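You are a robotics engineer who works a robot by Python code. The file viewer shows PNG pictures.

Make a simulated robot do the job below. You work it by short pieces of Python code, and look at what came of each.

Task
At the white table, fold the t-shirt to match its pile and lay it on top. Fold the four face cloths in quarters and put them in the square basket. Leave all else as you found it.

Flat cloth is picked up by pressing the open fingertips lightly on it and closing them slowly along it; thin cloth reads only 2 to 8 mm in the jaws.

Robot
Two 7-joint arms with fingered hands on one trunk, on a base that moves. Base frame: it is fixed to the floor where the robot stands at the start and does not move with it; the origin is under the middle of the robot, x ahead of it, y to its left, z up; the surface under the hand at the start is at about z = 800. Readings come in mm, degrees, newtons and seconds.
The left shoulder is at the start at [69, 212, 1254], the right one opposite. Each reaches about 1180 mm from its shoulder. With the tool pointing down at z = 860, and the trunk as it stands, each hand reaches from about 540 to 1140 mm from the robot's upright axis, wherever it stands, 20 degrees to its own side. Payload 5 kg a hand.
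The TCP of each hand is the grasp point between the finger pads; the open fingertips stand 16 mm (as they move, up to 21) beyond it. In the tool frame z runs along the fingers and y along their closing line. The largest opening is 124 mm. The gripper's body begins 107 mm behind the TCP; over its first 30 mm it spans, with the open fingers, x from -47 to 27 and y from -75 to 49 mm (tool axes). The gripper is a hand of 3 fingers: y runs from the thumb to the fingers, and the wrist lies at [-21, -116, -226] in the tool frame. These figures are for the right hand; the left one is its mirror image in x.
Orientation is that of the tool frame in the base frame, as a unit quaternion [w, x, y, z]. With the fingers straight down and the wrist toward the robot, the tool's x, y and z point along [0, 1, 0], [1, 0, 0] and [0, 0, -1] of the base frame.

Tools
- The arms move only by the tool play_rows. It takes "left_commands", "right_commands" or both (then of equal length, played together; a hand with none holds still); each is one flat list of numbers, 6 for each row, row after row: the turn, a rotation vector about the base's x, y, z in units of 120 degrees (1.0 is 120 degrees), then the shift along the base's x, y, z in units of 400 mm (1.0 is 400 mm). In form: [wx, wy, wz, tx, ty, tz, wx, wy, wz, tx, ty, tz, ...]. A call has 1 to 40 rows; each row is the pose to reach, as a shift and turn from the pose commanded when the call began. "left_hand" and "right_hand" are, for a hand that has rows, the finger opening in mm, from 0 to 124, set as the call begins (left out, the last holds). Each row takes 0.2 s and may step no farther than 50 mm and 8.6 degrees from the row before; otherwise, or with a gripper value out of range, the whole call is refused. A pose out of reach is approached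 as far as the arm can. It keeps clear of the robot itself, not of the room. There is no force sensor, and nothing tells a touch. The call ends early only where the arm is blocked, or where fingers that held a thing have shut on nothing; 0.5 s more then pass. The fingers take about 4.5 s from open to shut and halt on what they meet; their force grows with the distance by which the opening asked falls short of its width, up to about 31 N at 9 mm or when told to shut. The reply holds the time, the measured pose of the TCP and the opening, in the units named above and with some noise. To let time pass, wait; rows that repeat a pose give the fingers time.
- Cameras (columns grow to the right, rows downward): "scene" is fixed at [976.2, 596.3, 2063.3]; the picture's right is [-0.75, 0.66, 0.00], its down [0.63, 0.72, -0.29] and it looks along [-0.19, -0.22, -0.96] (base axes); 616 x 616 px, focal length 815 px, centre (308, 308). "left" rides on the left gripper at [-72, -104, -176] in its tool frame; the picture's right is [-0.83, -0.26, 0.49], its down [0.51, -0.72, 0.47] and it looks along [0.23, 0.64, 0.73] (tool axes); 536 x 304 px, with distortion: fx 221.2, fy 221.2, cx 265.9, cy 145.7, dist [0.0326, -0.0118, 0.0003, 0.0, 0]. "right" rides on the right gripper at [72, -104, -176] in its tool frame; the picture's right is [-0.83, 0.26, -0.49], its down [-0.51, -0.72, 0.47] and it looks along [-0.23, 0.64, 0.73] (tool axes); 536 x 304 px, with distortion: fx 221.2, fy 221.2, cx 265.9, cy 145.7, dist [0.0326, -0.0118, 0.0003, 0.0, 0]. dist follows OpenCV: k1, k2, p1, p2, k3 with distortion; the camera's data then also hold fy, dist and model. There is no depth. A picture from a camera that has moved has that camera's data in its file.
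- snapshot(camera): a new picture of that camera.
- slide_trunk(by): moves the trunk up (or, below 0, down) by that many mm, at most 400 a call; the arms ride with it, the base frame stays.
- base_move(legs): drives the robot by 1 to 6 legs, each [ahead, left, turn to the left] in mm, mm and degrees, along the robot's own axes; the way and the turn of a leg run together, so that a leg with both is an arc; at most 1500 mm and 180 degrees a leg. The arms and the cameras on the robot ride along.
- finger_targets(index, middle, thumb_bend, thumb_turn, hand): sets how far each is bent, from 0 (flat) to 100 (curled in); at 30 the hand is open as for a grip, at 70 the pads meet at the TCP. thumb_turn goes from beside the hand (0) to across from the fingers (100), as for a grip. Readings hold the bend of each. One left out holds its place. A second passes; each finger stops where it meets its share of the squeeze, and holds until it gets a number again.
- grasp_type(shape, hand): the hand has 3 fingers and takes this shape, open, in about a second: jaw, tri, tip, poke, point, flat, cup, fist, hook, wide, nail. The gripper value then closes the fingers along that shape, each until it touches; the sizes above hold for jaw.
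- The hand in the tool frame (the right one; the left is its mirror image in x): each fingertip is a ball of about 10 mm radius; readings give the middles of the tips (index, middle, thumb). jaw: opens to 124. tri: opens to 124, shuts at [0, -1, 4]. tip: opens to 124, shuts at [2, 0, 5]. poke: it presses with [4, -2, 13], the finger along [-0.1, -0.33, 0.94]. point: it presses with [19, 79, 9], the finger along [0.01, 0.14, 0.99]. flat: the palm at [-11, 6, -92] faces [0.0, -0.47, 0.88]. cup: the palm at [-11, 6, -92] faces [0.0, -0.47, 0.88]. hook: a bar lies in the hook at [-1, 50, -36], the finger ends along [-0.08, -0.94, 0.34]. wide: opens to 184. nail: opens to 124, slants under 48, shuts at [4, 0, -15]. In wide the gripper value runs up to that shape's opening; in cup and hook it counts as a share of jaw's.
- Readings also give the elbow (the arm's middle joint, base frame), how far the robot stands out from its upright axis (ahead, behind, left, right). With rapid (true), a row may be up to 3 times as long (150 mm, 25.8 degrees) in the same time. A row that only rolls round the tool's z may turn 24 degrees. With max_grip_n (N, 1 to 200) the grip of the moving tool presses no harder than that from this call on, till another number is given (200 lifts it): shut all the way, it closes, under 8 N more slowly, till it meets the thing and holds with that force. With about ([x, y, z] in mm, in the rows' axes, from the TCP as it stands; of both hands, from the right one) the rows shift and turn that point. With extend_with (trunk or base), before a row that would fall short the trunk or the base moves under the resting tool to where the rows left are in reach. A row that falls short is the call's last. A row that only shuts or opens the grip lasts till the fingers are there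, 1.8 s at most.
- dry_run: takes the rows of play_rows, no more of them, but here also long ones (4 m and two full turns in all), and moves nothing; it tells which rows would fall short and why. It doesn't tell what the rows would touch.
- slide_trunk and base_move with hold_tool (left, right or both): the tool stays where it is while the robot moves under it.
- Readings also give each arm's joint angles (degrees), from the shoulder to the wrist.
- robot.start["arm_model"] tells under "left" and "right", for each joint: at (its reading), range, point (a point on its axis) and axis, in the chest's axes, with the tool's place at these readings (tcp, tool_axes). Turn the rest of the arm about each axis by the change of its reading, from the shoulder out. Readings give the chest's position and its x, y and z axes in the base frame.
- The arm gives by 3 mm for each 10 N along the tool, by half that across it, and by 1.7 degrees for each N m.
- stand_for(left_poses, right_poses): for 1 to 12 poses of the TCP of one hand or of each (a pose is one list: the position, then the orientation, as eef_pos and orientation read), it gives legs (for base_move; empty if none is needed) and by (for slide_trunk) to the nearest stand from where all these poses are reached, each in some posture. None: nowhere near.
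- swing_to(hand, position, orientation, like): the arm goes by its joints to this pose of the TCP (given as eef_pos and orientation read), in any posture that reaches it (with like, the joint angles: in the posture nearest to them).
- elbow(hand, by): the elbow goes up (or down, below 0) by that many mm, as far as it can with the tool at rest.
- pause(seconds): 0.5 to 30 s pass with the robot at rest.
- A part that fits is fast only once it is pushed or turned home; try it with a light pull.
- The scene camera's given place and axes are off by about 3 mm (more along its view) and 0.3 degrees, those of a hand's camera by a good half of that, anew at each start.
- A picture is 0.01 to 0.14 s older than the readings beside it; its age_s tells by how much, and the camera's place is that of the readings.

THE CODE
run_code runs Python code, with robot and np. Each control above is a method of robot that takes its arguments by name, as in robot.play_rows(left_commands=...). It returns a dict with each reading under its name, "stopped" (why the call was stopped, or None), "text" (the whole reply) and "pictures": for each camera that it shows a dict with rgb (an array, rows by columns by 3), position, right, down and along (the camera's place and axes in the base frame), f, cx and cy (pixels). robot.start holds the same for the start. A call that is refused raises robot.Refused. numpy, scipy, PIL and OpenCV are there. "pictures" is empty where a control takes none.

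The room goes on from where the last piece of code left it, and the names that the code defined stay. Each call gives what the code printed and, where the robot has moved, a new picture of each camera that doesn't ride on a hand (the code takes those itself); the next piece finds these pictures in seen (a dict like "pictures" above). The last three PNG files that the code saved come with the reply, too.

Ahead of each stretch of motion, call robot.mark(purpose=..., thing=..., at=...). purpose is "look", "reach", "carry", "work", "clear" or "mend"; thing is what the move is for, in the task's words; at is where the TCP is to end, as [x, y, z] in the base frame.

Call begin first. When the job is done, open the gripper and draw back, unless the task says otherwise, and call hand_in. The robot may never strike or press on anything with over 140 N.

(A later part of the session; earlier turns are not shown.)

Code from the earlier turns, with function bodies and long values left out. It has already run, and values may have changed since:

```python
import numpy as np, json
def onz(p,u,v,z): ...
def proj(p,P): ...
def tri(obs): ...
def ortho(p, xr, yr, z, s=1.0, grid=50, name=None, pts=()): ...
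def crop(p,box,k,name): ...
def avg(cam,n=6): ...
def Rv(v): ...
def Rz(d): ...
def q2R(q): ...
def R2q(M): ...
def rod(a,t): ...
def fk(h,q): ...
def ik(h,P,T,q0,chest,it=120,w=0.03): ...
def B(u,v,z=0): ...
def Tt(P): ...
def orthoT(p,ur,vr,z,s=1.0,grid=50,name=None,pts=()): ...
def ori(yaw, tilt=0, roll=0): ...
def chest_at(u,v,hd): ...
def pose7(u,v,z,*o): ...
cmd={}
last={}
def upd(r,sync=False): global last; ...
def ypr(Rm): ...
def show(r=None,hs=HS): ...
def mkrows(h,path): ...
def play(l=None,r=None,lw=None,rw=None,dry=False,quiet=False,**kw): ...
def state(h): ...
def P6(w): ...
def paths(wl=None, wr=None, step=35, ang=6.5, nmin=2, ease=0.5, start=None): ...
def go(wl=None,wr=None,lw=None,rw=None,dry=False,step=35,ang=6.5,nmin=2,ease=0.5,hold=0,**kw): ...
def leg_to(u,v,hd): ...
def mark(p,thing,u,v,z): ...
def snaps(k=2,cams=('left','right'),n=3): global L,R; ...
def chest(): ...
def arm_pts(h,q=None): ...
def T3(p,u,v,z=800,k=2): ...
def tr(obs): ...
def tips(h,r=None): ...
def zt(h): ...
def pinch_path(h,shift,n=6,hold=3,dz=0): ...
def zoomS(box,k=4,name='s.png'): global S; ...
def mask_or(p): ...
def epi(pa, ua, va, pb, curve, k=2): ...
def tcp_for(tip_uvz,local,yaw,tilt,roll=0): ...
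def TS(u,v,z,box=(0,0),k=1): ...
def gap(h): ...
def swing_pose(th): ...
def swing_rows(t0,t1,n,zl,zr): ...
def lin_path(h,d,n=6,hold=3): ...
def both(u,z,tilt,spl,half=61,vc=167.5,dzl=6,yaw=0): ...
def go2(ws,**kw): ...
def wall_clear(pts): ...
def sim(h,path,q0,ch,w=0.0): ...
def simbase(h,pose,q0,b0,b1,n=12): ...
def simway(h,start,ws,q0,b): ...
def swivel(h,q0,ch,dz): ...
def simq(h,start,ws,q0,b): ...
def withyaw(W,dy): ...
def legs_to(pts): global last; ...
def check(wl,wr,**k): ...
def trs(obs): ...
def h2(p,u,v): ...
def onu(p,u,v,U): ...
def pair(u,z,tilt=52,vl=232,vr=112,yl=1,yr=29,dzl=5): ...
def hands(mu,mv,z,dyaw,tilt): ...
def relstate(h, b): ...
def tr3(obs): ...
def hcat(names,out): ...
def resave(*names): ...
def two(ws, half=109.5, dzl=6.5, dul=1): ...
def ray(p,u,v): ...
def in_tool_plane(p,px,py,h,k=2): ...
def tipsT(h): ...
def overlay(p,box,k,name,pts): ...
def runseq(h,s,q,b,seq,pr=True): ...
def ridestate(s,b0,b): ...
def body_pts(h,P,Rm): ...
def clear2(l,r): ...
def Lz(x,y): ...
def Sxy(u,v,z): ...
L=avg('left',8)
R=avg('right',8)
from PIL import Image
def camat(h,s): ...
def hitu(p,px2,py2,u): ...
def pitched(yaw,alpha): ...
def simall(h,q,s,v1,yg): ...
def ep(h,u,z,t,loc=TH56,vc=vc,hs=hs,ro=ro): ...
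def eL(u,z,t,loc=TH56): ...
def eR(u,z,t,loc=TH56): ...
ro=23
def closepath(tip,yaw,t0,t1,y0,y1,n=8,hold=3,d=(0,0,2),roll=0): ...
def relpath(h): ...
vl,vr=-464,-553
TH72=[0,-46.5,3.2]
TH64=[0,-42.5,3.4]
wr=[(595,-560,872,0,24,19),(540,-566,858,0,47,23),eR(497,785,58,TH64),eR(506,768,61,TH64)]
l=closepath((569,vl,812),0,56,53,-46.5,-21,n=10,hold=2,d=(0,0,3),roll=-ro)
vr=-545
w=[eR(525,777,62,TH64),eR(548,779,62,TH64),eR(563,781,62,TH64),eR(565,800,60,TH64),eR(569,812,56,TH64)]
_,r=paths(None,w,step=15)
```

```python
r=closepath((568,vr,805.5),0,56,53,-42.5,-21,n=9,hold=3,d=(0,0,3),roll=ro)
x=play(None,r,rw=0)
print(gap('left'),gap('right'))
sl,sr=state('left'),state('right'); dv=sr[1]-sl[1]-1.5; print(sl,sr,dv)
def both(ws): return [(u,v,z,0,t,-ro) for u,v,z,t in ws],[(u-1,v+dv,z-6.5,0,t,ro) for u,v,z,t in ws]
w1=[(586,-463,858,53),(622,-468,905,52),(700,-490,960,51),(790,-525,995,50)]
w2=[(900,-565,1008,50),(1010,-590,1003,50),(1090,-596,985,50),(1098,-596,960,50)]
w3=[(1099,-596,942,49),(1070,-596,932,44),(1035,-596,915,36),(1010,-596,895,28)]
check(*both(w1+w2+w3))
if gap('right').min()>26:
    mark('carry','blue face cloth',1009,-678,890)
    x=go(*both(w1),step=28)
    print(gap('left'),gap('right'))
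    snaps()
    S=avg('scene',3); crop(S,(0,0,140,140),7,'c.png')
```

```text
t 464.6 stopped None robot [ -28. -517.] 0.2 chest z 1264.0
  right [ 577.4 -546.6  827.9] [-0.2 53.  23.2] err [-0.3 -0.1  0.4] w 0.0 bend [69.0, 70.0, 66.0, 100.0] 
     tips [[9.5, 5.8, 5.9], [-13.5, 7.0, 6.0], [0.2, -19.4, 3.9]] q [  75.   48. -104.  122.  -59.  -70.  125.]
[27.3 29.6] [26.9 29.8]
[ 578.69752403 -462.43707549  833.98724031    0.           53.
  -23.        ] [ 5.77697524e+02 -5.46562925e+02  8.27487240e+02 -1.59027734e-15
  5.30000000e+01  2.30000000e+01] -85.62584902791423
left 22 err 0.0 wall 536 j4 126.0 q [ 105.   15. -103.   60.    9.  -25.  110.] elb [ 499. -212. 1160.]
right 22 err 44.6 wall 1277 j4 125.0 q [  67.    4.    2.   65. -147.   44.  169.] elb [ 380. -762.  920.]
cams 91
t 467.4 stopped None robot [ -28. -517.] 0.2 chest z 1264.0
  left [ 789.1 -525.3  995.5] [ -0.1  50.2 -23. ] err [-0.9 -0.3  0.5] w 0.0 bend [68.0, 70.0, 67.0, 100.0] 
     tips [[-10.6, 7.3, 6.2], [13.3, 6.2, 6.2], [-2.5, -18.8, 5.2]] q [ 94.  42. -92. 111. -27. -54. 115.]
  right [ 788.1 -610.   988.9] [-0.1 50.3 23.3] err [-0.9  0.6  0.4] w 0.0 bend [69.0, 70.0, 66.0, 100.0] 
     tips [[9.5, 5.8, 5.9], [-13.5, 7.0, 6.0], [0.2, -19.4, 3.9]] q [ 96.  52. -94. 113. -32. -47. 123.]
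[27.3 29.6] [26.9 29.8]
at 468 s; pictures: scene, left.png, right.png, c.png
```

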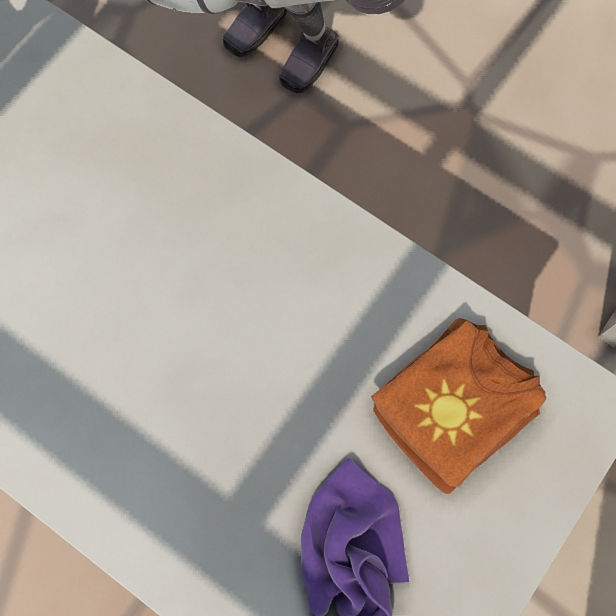

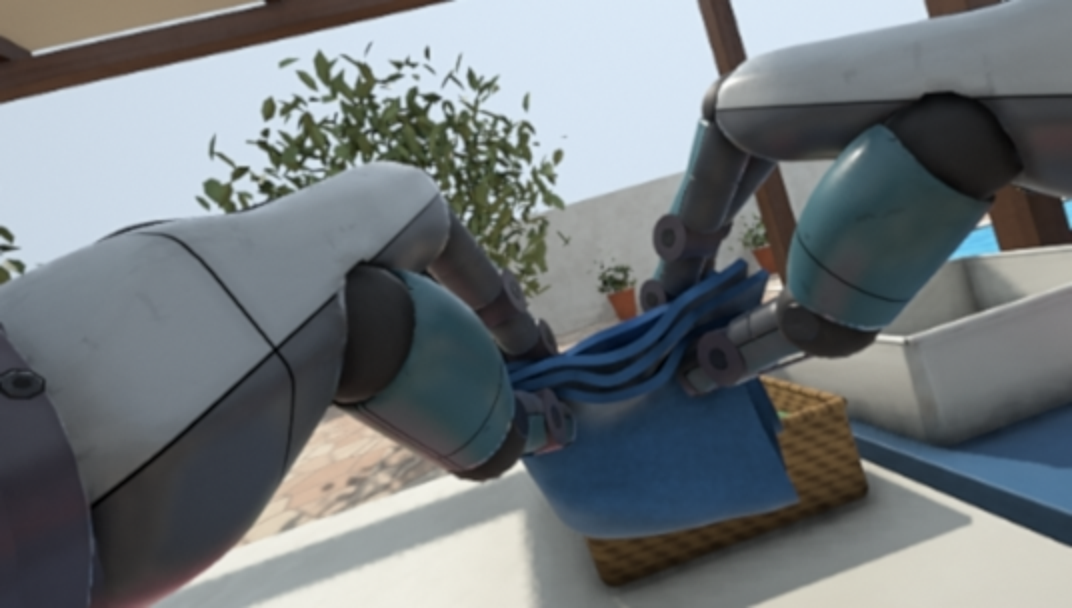

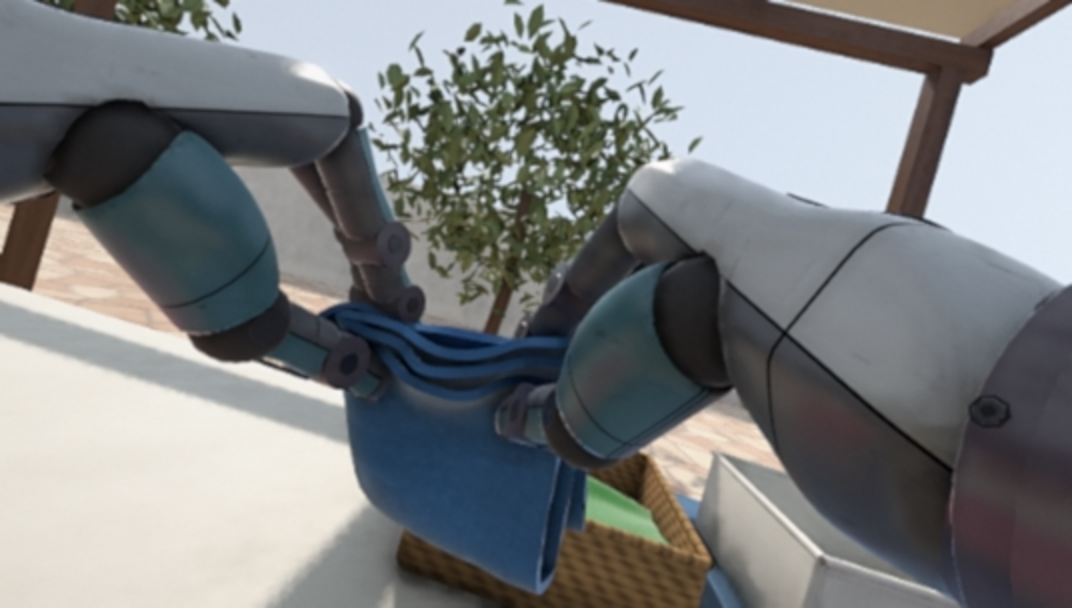

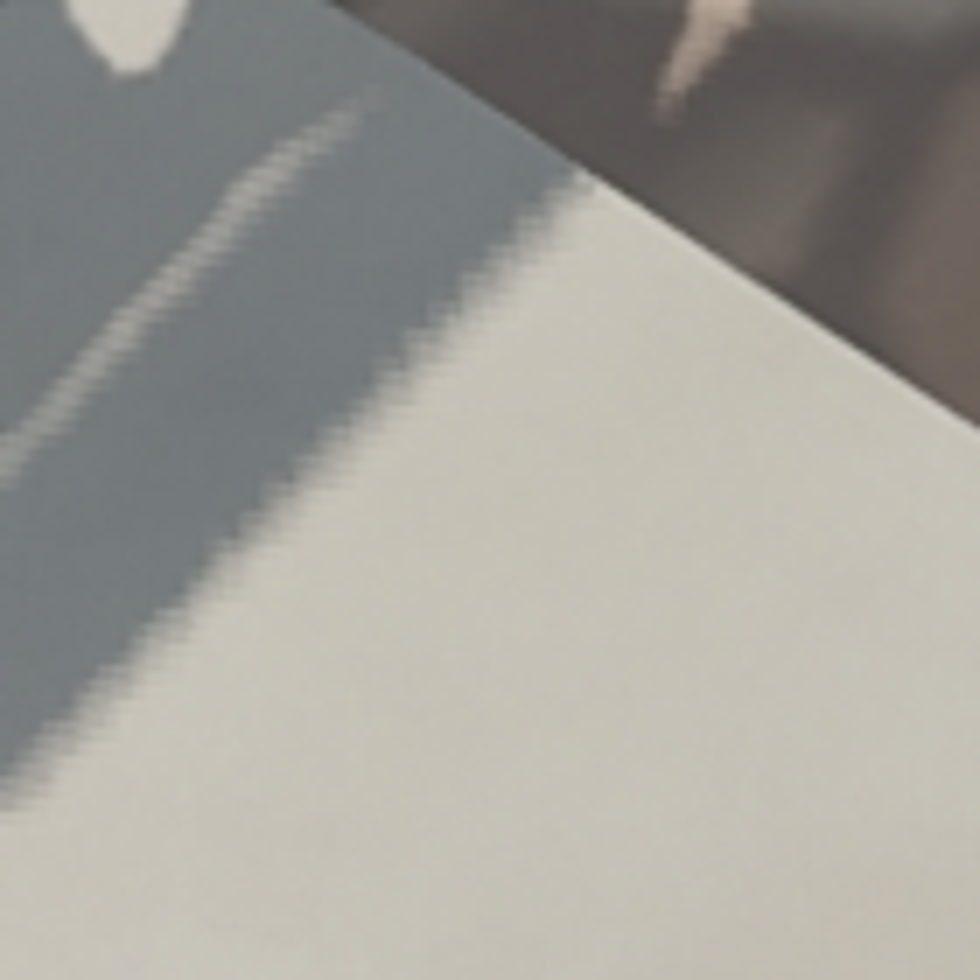

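```python
print('hang',[ (tr(o)[0]-state('left')[:3]).round() for o in ([(L,797,501),(R,540,592)],[(L,780,432),(R,583,528)],[(L,585,532),(R,375,500)])])
def both2(ws):
    wl=[];wr=[]
    for u,v,z,t,yw in ws:
        c=np.array([u,v+dv/2]); n=np.array([-np.sin(np.radians(yw)),np.cos(np.radians(yw))])*(-dv/2)
        wl.append((*(c+n),z,yw,t,-ro)); wr.append((*(c-n+[-1,0]),z-6.5,yw,t,ro))
    return wl,wr
def trial(ws,pr=True):
    wl,wr=both2(ws); l,r=paths(wl,wr,step=26,ang=5)
    for h,pp in (('left',l),('right',r)):
        res=sim(h,pp,last[h+'_joint angles'],chest()); Q=np.array([x[0] for x in res])
        print(h,round(max(x[1] for x in res),1),Q[::3,4:].round().astype(int).tolist(),Q[-1].round())
    return l,r
for yw,t0 in ((0,50),(0,40),(0,58),(-8,50),(-12,50)):
    ws=[(900,-565,1008,50,yw*.5),(1010,-590,1003,t0,yw),(1090,-596,985,t0,yw),(1098,-596,960,t0,yw),(1099,-596,942,t0-1,yw),(1070,-596,932,min(t0,44),yw),(1035,-596,915,36,yw),(1010,-596,895,28,yw)]
    print(yw,t0); l,r=trial(ws); d=play(l,r,dry=True)
```

```text
hang [array([   8., -116., -101.]), array([  35., -133.,  -77.]), array([  62.,   -9., -112.])]
0 50
left 0.0 [[-26, -53, 115], [-24, -49, 115], [-24, -42, 117], [-27, -32, 121], [-45, -19, 134], [-23, -21, 120], [4, -25, 111]] [ 105.   15. -102.   60.   10.  -25.  109.]
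right 53.3 [[-32, -45, 123], [-32, -39, 126], [-35, -30, 130], [-44, -20, 138], [-91, -5, 169], [-51, -10, 150], [-23, -12, 145]] [ 112.   33. -117.   65.  -18.  -12.  145.]
every row is in reach
left fingertips at the last pose, as now bent (base frame): [[1124.0, -373.0, 897.0], [1123.0, -352.0, 889.0], [1101.0, -370.0, 883.0]]
right fingertips at the last pose, as now bent (base frame): [[1136.0, -435.0, 890.0], [1146.0, -455.0, 882.0], [1117.0, -449.0, 877.0]]
0 40
left 0.0 [[-26, -53, 115], [-24, -49, 115], [-21, -42, 116], [-5, -31, 111], [-9, -17, 113], [-16, -21, 115], [4, -25, 109]] [ 104.   16. -100.   60.   10.  -25.  107.]
right 0.0 [[-32, -45, 123], [-32, -39, 126], [-31, -30, 129], [-17, -17, 126], [-26, -4, 127], [-30, -7, 126], [-12, -12, 127]] [ 108.   34. -109.   65.   -7.  -11.  127.]
every row is in reach
left fingertips at the last pose, as now bent (base frame): [[1124.0, -373.0, 897.0], [1123.0, -352.0, 889.0], [1101.0, -370.0, 883.0]]
right fingertips at the last pose, as now bent (base frame): [[1136.0, -435.0, 890.0], [1146.0, -455.0, 882.0], [1117.0, -449.0, 877.0]]
0 58
left 0.0 [[-26, -53, 115], [-24, -49, 115], [-26, -43, 117], [-44, -36, 129], [-64, -25, 150], [-60, -20, 147], [-10, -24, 116], [9, -25, 111]] [ 105.   15. -103.   60.    9.  -25.  111.]
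right 131.6 [[-32, -45, 123], [-32, -39, 126], [-36, -31, 131], [-63, -25, 149], [-82, -20, 169], [-81, -15, 169], [-36, -13, 147], [-19, -12, 145]] [ 112.   33. -117.   65.  -19.  -12.  145.]
every row is in reach
left fingertips at the last pose, as now bent (base frame): [[1124.0, -373.0, 897.0], [1123.0, -352.0, 889.0], [1101.0, -370.0, 883.0]]
right fingertips at the last pose, as now bent (base frame): [[1136.0, -435.0, 890.0], [1146.0, -455.0, 882.0], [1117.0, -449.0, 877.0]]
-8 50
left 0.0 [[-26, -52, 115], [-25, -45, 116], [-27, -35, 120], [-36, -20, 127], [-81, 8, 122], [-129, 14, 169], [-154, 36, 169]] [  72.  -12.   -0.   55. -157.   39.  169.]
right 0.0 [[-31, -46, 123], [-30, -42, 124], [-29, -38, 126], [-31, -33, 129], [-44, -22, 139], [-28, -22, 131], [-3, -23, 122]] [ 107.   35. -107.   70.    1.  -23.  121.]
every row is in reach
left fingertips at the last pose, as now bent (base frame): [[1129.0, -374.0, 897.0], [1130.0, -352.0, 889.0], [1106.0, -368.0, 883.0]]
right fingertips at the last pose, as now bent (base frame): [[1132.0, -437.0, 890.0], [1138.0, -458.0, 882.0], [1111.0, -448.0, 877.0]]
-12 50
left 0.0 [[-26, -52, 115], [-26, -44, 117], [-29, -31, 121], [-43, -13, 129], [-67, 14, 105], [-81, 5, 151], [-35, -8, 163]] [ 112.   12. -122.   52.  -31.   -7.  163.]
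right 0.0 [[-31, -46, 123], [-29, -44, 123], [-27, -42, 124], [-27, -39, 126], [-36, -28, 134], [-23, -28, 128], [-1, -29, 118]] [ 105.   35. -103.   72.    4.  -29.  117.]
every row is in reach
left fingertips at the last pose, as now bent (base frame): [[1131.0, -374.0, 897.0], [1134.0, -353.0, 889.0], [1109.0, -366.0, 883.0]]
right fingertips at the last pose, as now bent (base frame): [[1129.0, -437.0, 890.0], [1135.0, -459.0, 882.0], [1108.0, -447.0, 877.0]]
at 468 s; pictures: scene
```

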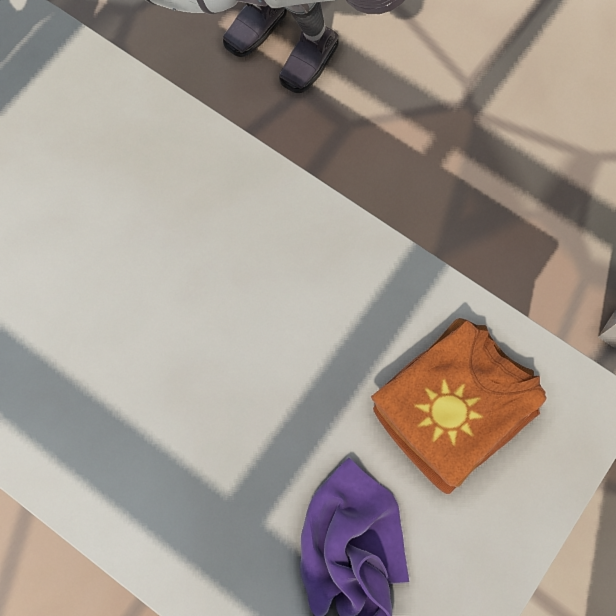

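```python
wA=[(900,-565,1008,46,-1),(1010,-590,1003,41,-2),(1082,-596,988,37,-3),(1090,-596,968,37,-3)]
wB=[(1091,-596,946,37,-3),(1068,-596,936,36,-3),(1035,-596,918,32,-3),(1010,-596,897,27,-3)]
trial(wA+wB)
l,r=paths(*both2(wA),step=26,ang=5)
d=play(l,r,dry=True)
if 'every row is in reach' in d['text']:
    x=play(l,r)
    print(gap('left'),gap('right'))
    snaps()
```

```text
left 0.0 [[-25, -53, 115], [-20, -47, 114], [-14, -38, 113], [-5, -24, 112], [-4, -10, 111], [4, -19, 110]] [ 107.   15. -105.   58.   13.  -20.  109.]
right 0.0 [[-31, -45, 123], [-26, -38, 123], [-21, -29, 124], [-14, -18, 123], [-16, -9, 124], [-8, -15, 123]] [ 109.   34. -111.   67.    0.  -15.  123.]
every row is in reach
left fingertips at the last pose, as now bent (base frame): [[1203.0, -356.0, 971.0], [1205.0, -335.0, 963.0], [1183.0, -352.0, 954.0]]
right fingertips at the last pose, as now bent (base frame): [[1212.0, -419.0, 964.0], [1222.0, -439.0, 957.0], [1195.0, -431.0, 948.0]]
t 470.9 stopped None robot [ -28. -517.] 0.2 chest z 1263.3
  left [1091.  -597.   968.7] [ -3.2  37.  -22.9] err [-1.2 -0.9  0.7] w 0.0 bend [68.0, 71.0, 67.0, 100.0] 
     tips [[-8.6, 4.9, 6.2], [13.0, 5.4, 4.8], [-1.4, -20.1, 5.2]] q [105.   8. -95.  41.   0. -11. 109.]
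  right [1085.5 -681.7  962.4] [-3.  37.  23.1] err [-1.3 -0.1  0.9] w 0.0 bend [70.0, 70.0, 66.0, 100.0] 
     tips [[9.5, 5.1, 5.7], [-14.0, 6.6, 5.4], [-0.1, -20.1, 5.3]] q [105.  29. -96.  53. -12.  -9. 122.]
[26.  29.3] [27.  30.1]
at 471 s; pictures: scene, left.png, right.png
```

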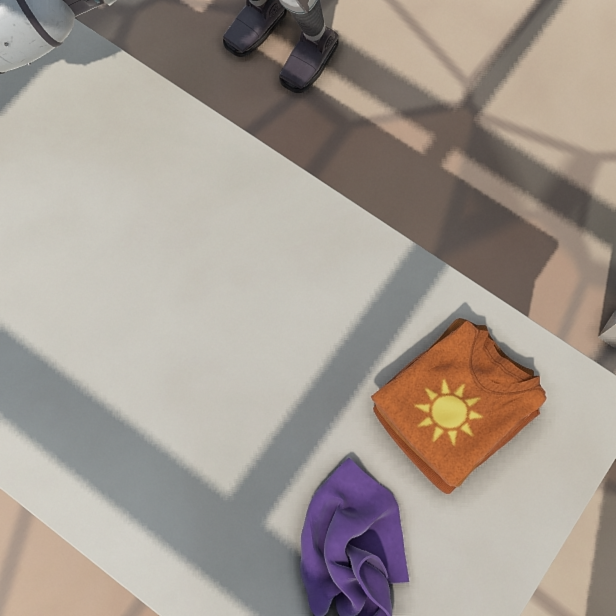

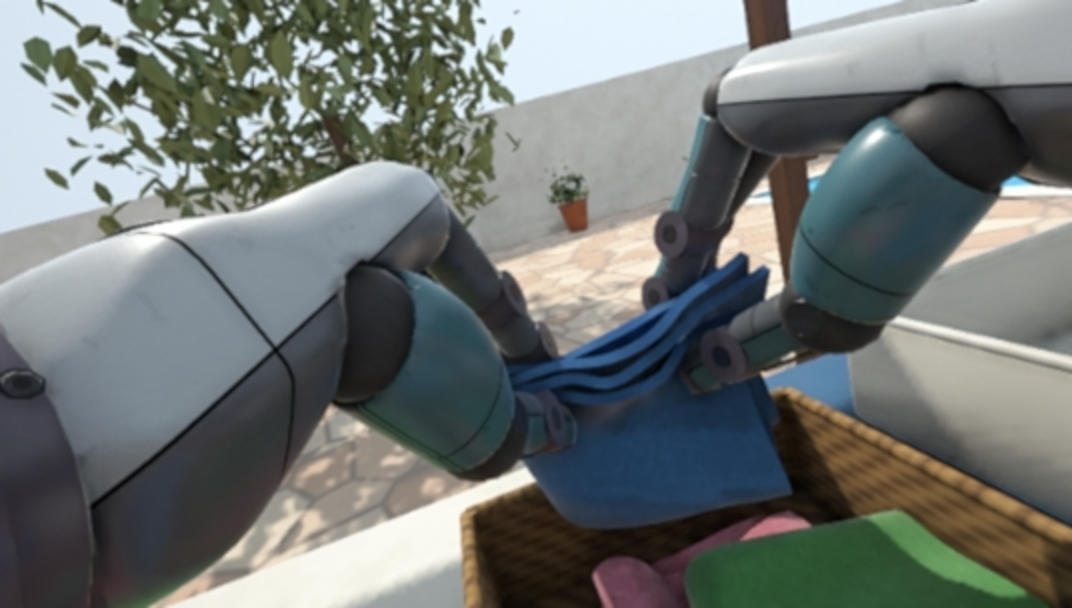

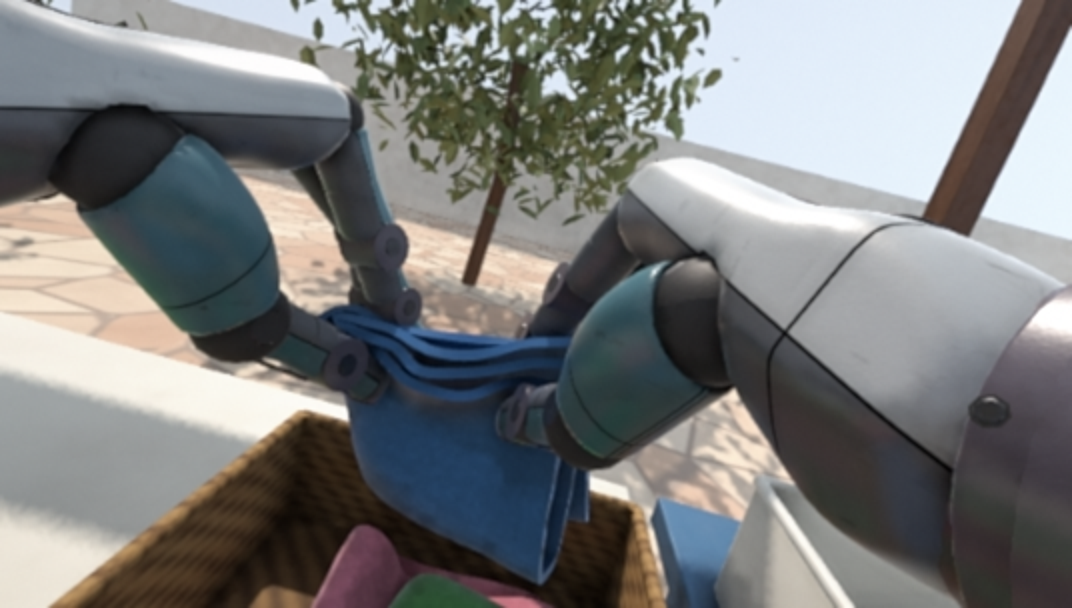

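```python
print('low tube end',tr([(L,790,493),(R,540,584)]),'up',tr([(L,777,421),(R,587,520)]))
print('pink bump',tr([(L,617,557),(R,365,526)]),'green corner',tr([(L,715,548),(R,432,574)]))
print('closed',tr([(L,585,524),(R,378,495)]))
print('rim far-left',tr([(L,464,512),(R,302,411)]))
```

```text
low tube end (array([1074.5, -711.5,  869.3]), [2.7, 2.7]) up (array([1104. , -731.2,  889. ]), [2.9, 2.9])
pink bump (array([1087.3, -616. ,  859.6]), [2.1, 2.1]) green corner (array([1062. , -659.3,  869.2]), [2.1, 2.1])
closed (array([1127.2, -608.5,  848.1]), [4.1, 4.1])
rim far-left (array([1155.4, -537. ,  868.2]), [1.9, 1.9])
at 471 s; pictures: none, as the robot has not moved
```

```python
wB=[(1104,-596,962,36,-3),(1106,-596,943,35,-3),(1078,-596,935,34,-3),(1045,-596,922,31,-3),(1020,-596,903,26,-3)]
trial(wB)
l,r=paths(*both2(wB),step=13,ang=4)
d=play(l,r,dry=True)
if 'every row is in reach' in d['text']:
    x=play(l,r)
    print(gap('left'),gap('right'))
    snaps()
```

```text
left 0.0 [[4, -7, 109], [7, -16, 109]] [ 109.   14. -108.   56.   18.  -18.  107.]
right 0.0 [[-11, -6, 122], [-6, -12, 123]] [ 112.   32. -114.   65.    3.  -13.  123.]
every row is in reach
left fingertips at the last pose, as now bent (base frame): [[1134.0, -371.0, 904.0], [1134.0, -350.0, 897.0], [1111.0, -367.0, 891.0]]
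right fingertips at the last pose, as now bent (base frame): [[1143.0, -434.0, 897.0], [1152.0, -454.0, 891.0], [1124.0, -446.0, 884.0]]
t 473.8 stopped None robot [ -28. -517.] 0.2 chest z 1262.9
  left [1021.2 -596.7  902.9] [ -3.1  26.1 -23. ] err [-1.1 -0.6 -0.1] w 0.0 bend [69.0, 71.0, 68.0, 100.0] 
     tips [[-8.6, 4.9, 6.2], [13.0, 5.4, 4.8], [-1.4, -20.1, 5.2]] q [ 109.   14. -109.   56.   17.  -18.  108.]
  right [1016.7 -681.5  897. ] [-3.3 26.1 23.3] err [-0.1  0.1  0.5] w 0.0 bend [70.0, 71.0, 66.0, 100.0] 
     tips [[9.4, 5.7, 4.3], [-14.2, 5.5, 4.7], [-1.3, -21.1, 5.3]] q [ 112.   32. -114.   65.    3.  -14.  124.]
[26.  29.3] [28.9 29.6]
at 474 s; pictures: scene, left.png, right.png
```

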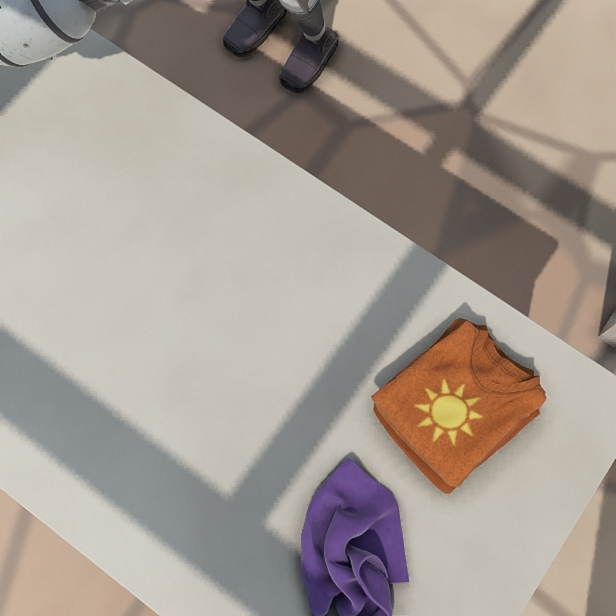

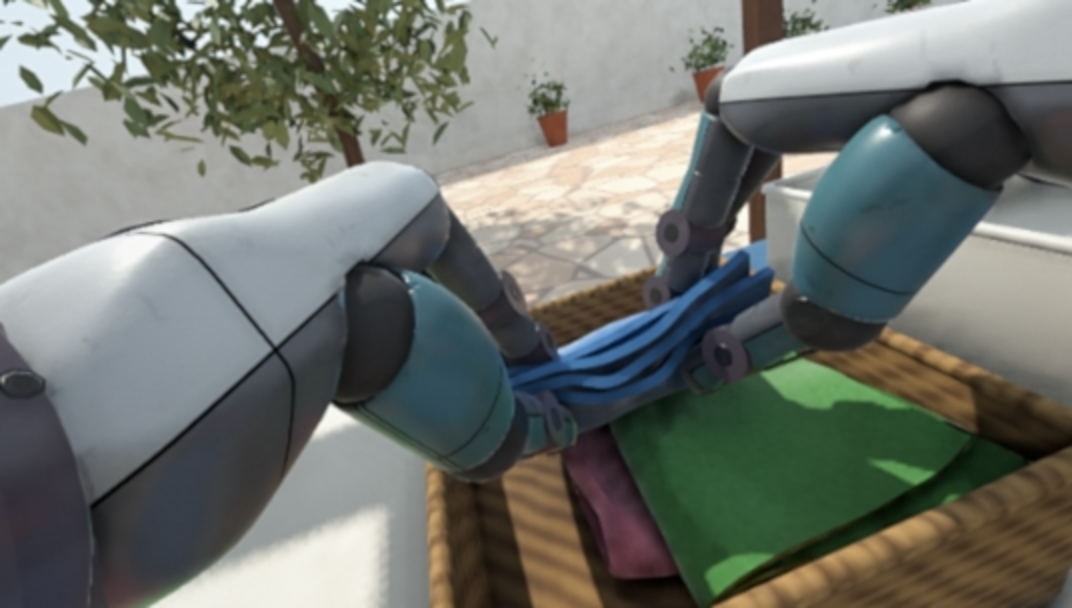

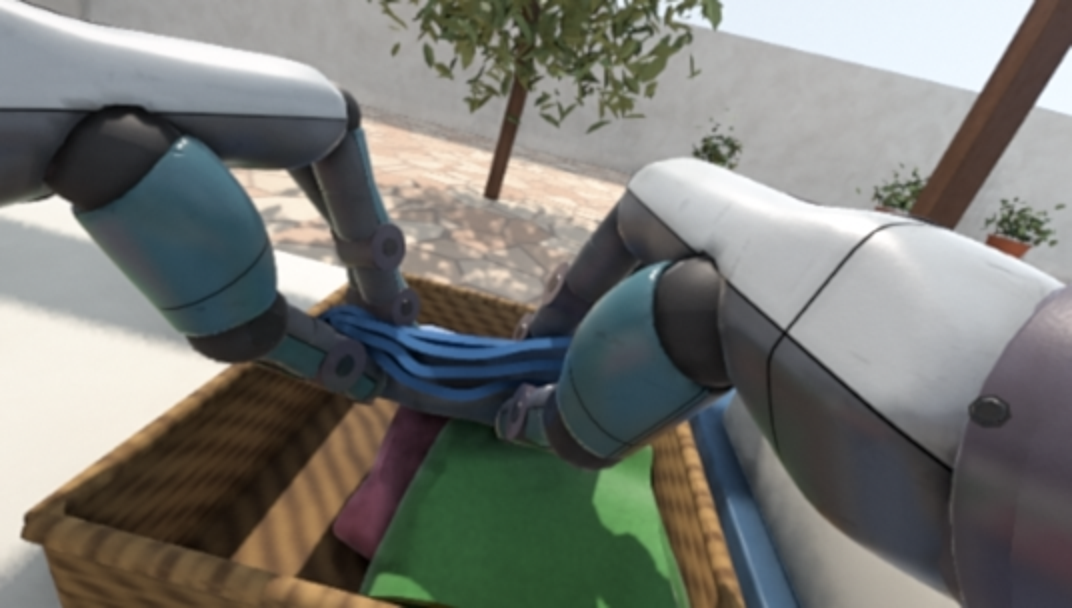

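```python
x=go(*both2([(1015,-596,896,23,-3)]),step=6,ang=4,quiet=True)
mark('clear','blue face cloth',985,-681,905)
l,r=paths(*both2([(1014,-596,897,21,-3),(1008,-596,900,17,-3),(994,-596,906,12,-3)]),step=4,ang=3)
x=play(l,r,lw=38,rw=38)
print(tipsT('left').round(1),tipsT('right').round(1))
snaps()
```

```text
t 477.2 stopped None robot [ -28. -517.] 0.2 chest z 1264.2
  left [ 996.3 -596.7  906.6] [ -3.2  11.9 -23.2] err [ 0.  -0.6  0.6] w 39.1 bend [58.0, 58.0, 57.0, 100.0] 
     tips [[-8.2, 28.2, 5.0], [16.6, 28.5, 4.8], [0.5, -29.8, 3.6]] q [ 121.    9. -130.   56.   72.  -13.   82.]
  right [ 991.  -682.1  900.3] [-3.  12.1 23.2] err [ 0.2 -0.5  0.8] w 38.8 bend [58.0, 58.0, 57.0, 100.0] 
     tips [[8.2, 27.7, 4.7], [-15.0, 28.8, 4.8], [0.0, -30.1, 2.8]] q [ 128.   24. -144.   65.   29.   -3.  129.]
[[1023.6 -607.7  911.1]
 [1027.1 -585.   901.8]
 [ 967.8 -596.   897. ]] [[1018.7 -674.1  905. ]
 [1020.6 -695.5  896.2]
 [ 962.2 -679.4  891.5]]
at 477 s; pictures: scene, left.png, right.png
```

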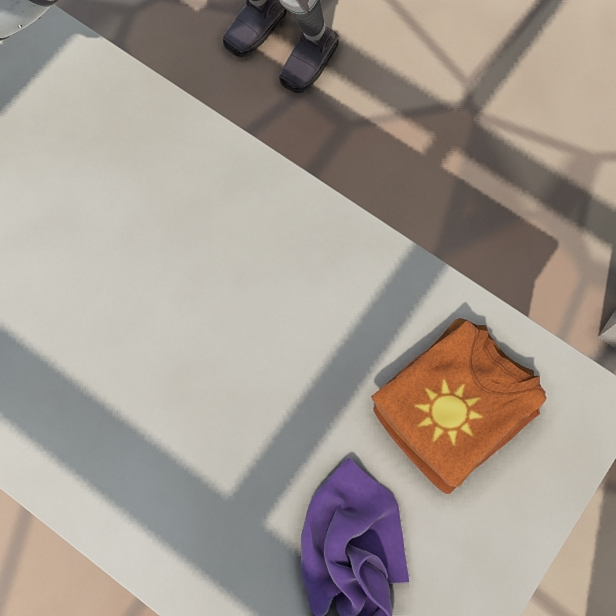

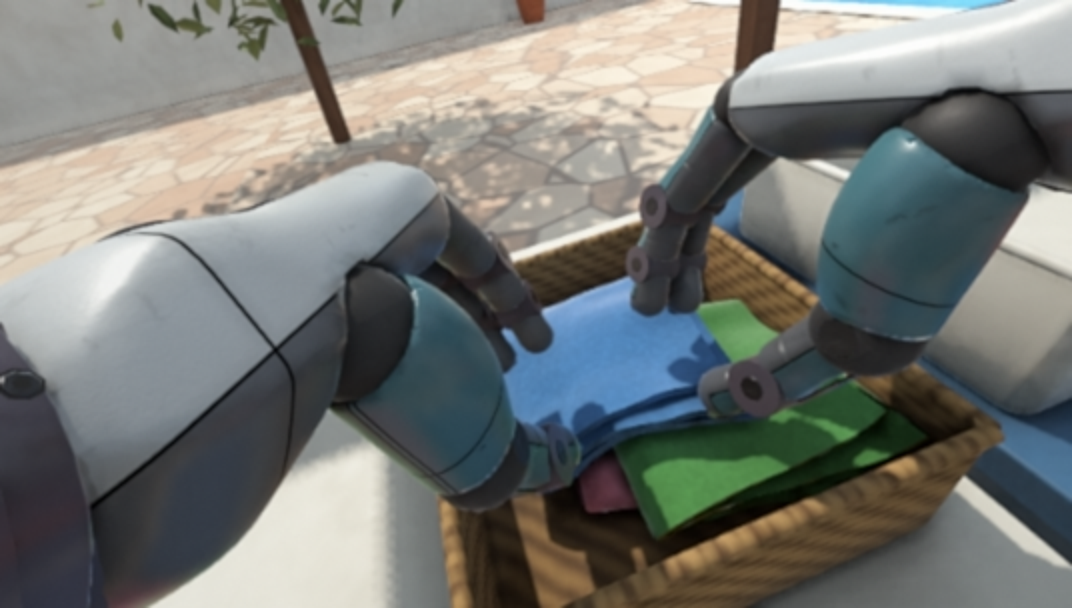

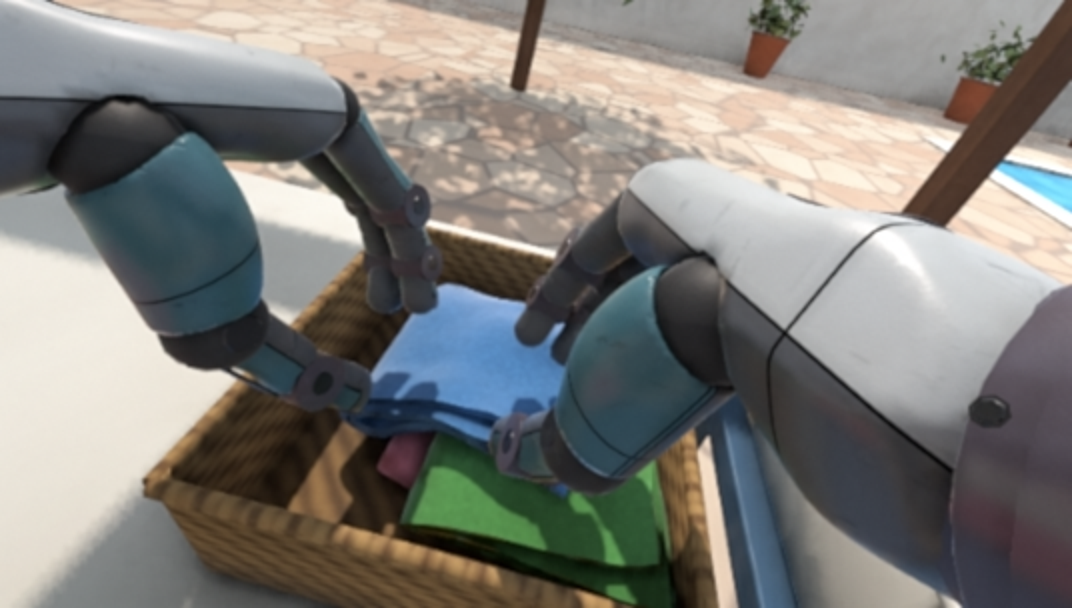

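```python
show()
snaps(2)
print(state('left'),state('right'))
import inspect
```

```text
t 477.2 stopped None robot [ -28. -517.] 0.2 chest z 1264.2
  left [ 996.3 -596.7  906.6] [ -3.2  11.9 -23.2] err [ 0.  -0.6  0.6] w 39.1 bend [58.0, 58.0, 57.0, 100.0] 
     tips [[-8.2, 28.2, 5.0], [16.6, 28.5, 4.8], [0.5, -29.8, 3.6]] q [ 121.    9. -130.   56.   72.  -13.   82.]
  right [ 991.  -682.1  900.3] [-3.  12.1 23.2] err [ 0.2 -0.5  0.8] w 38.8 bend [58.0, 58.0, 57.0, 100.0] 
     tips [[8.2, 27.7, 4.7], [-15.0, 28.8, 4.8], [0.0, -30.1, 2.8]] q [ 128.   24. -144.   65.   29.   -3.  129.]
[ 996.24065534 -596.05867363  906.           -3.           12.
  -23.        ] [ 990.75934466 -681.5671754   899.5          -3.           12.
   23.        ]
at 477 s; pictures: left.png, right.png
```

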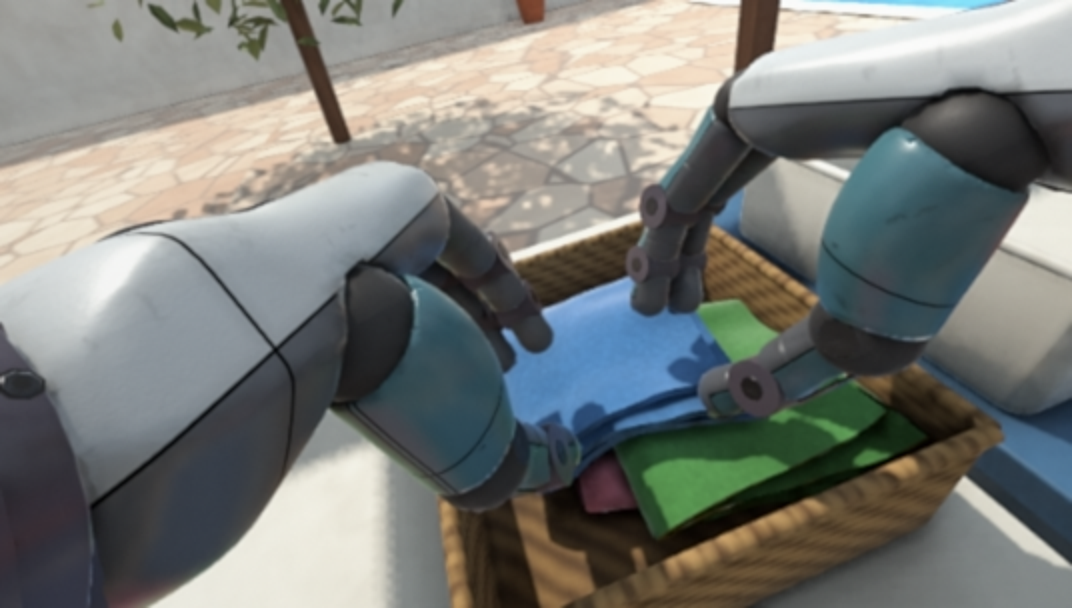

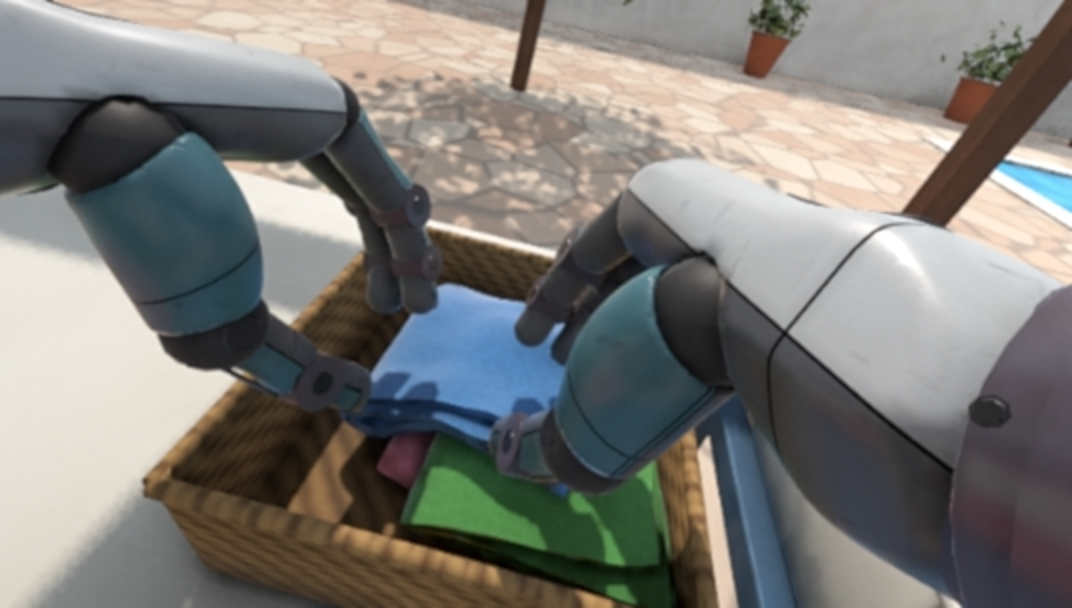

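```python
S=avg('scene',6)
Image.fromarray(S['rgb']).resize((1232,1232),Image.BICUBIC).save('s.png')
orthoT(S,(860,1220),(260,620),810,3,20,'o.png')
```

```text
at 477 s; pictures: s.png, o.png
```

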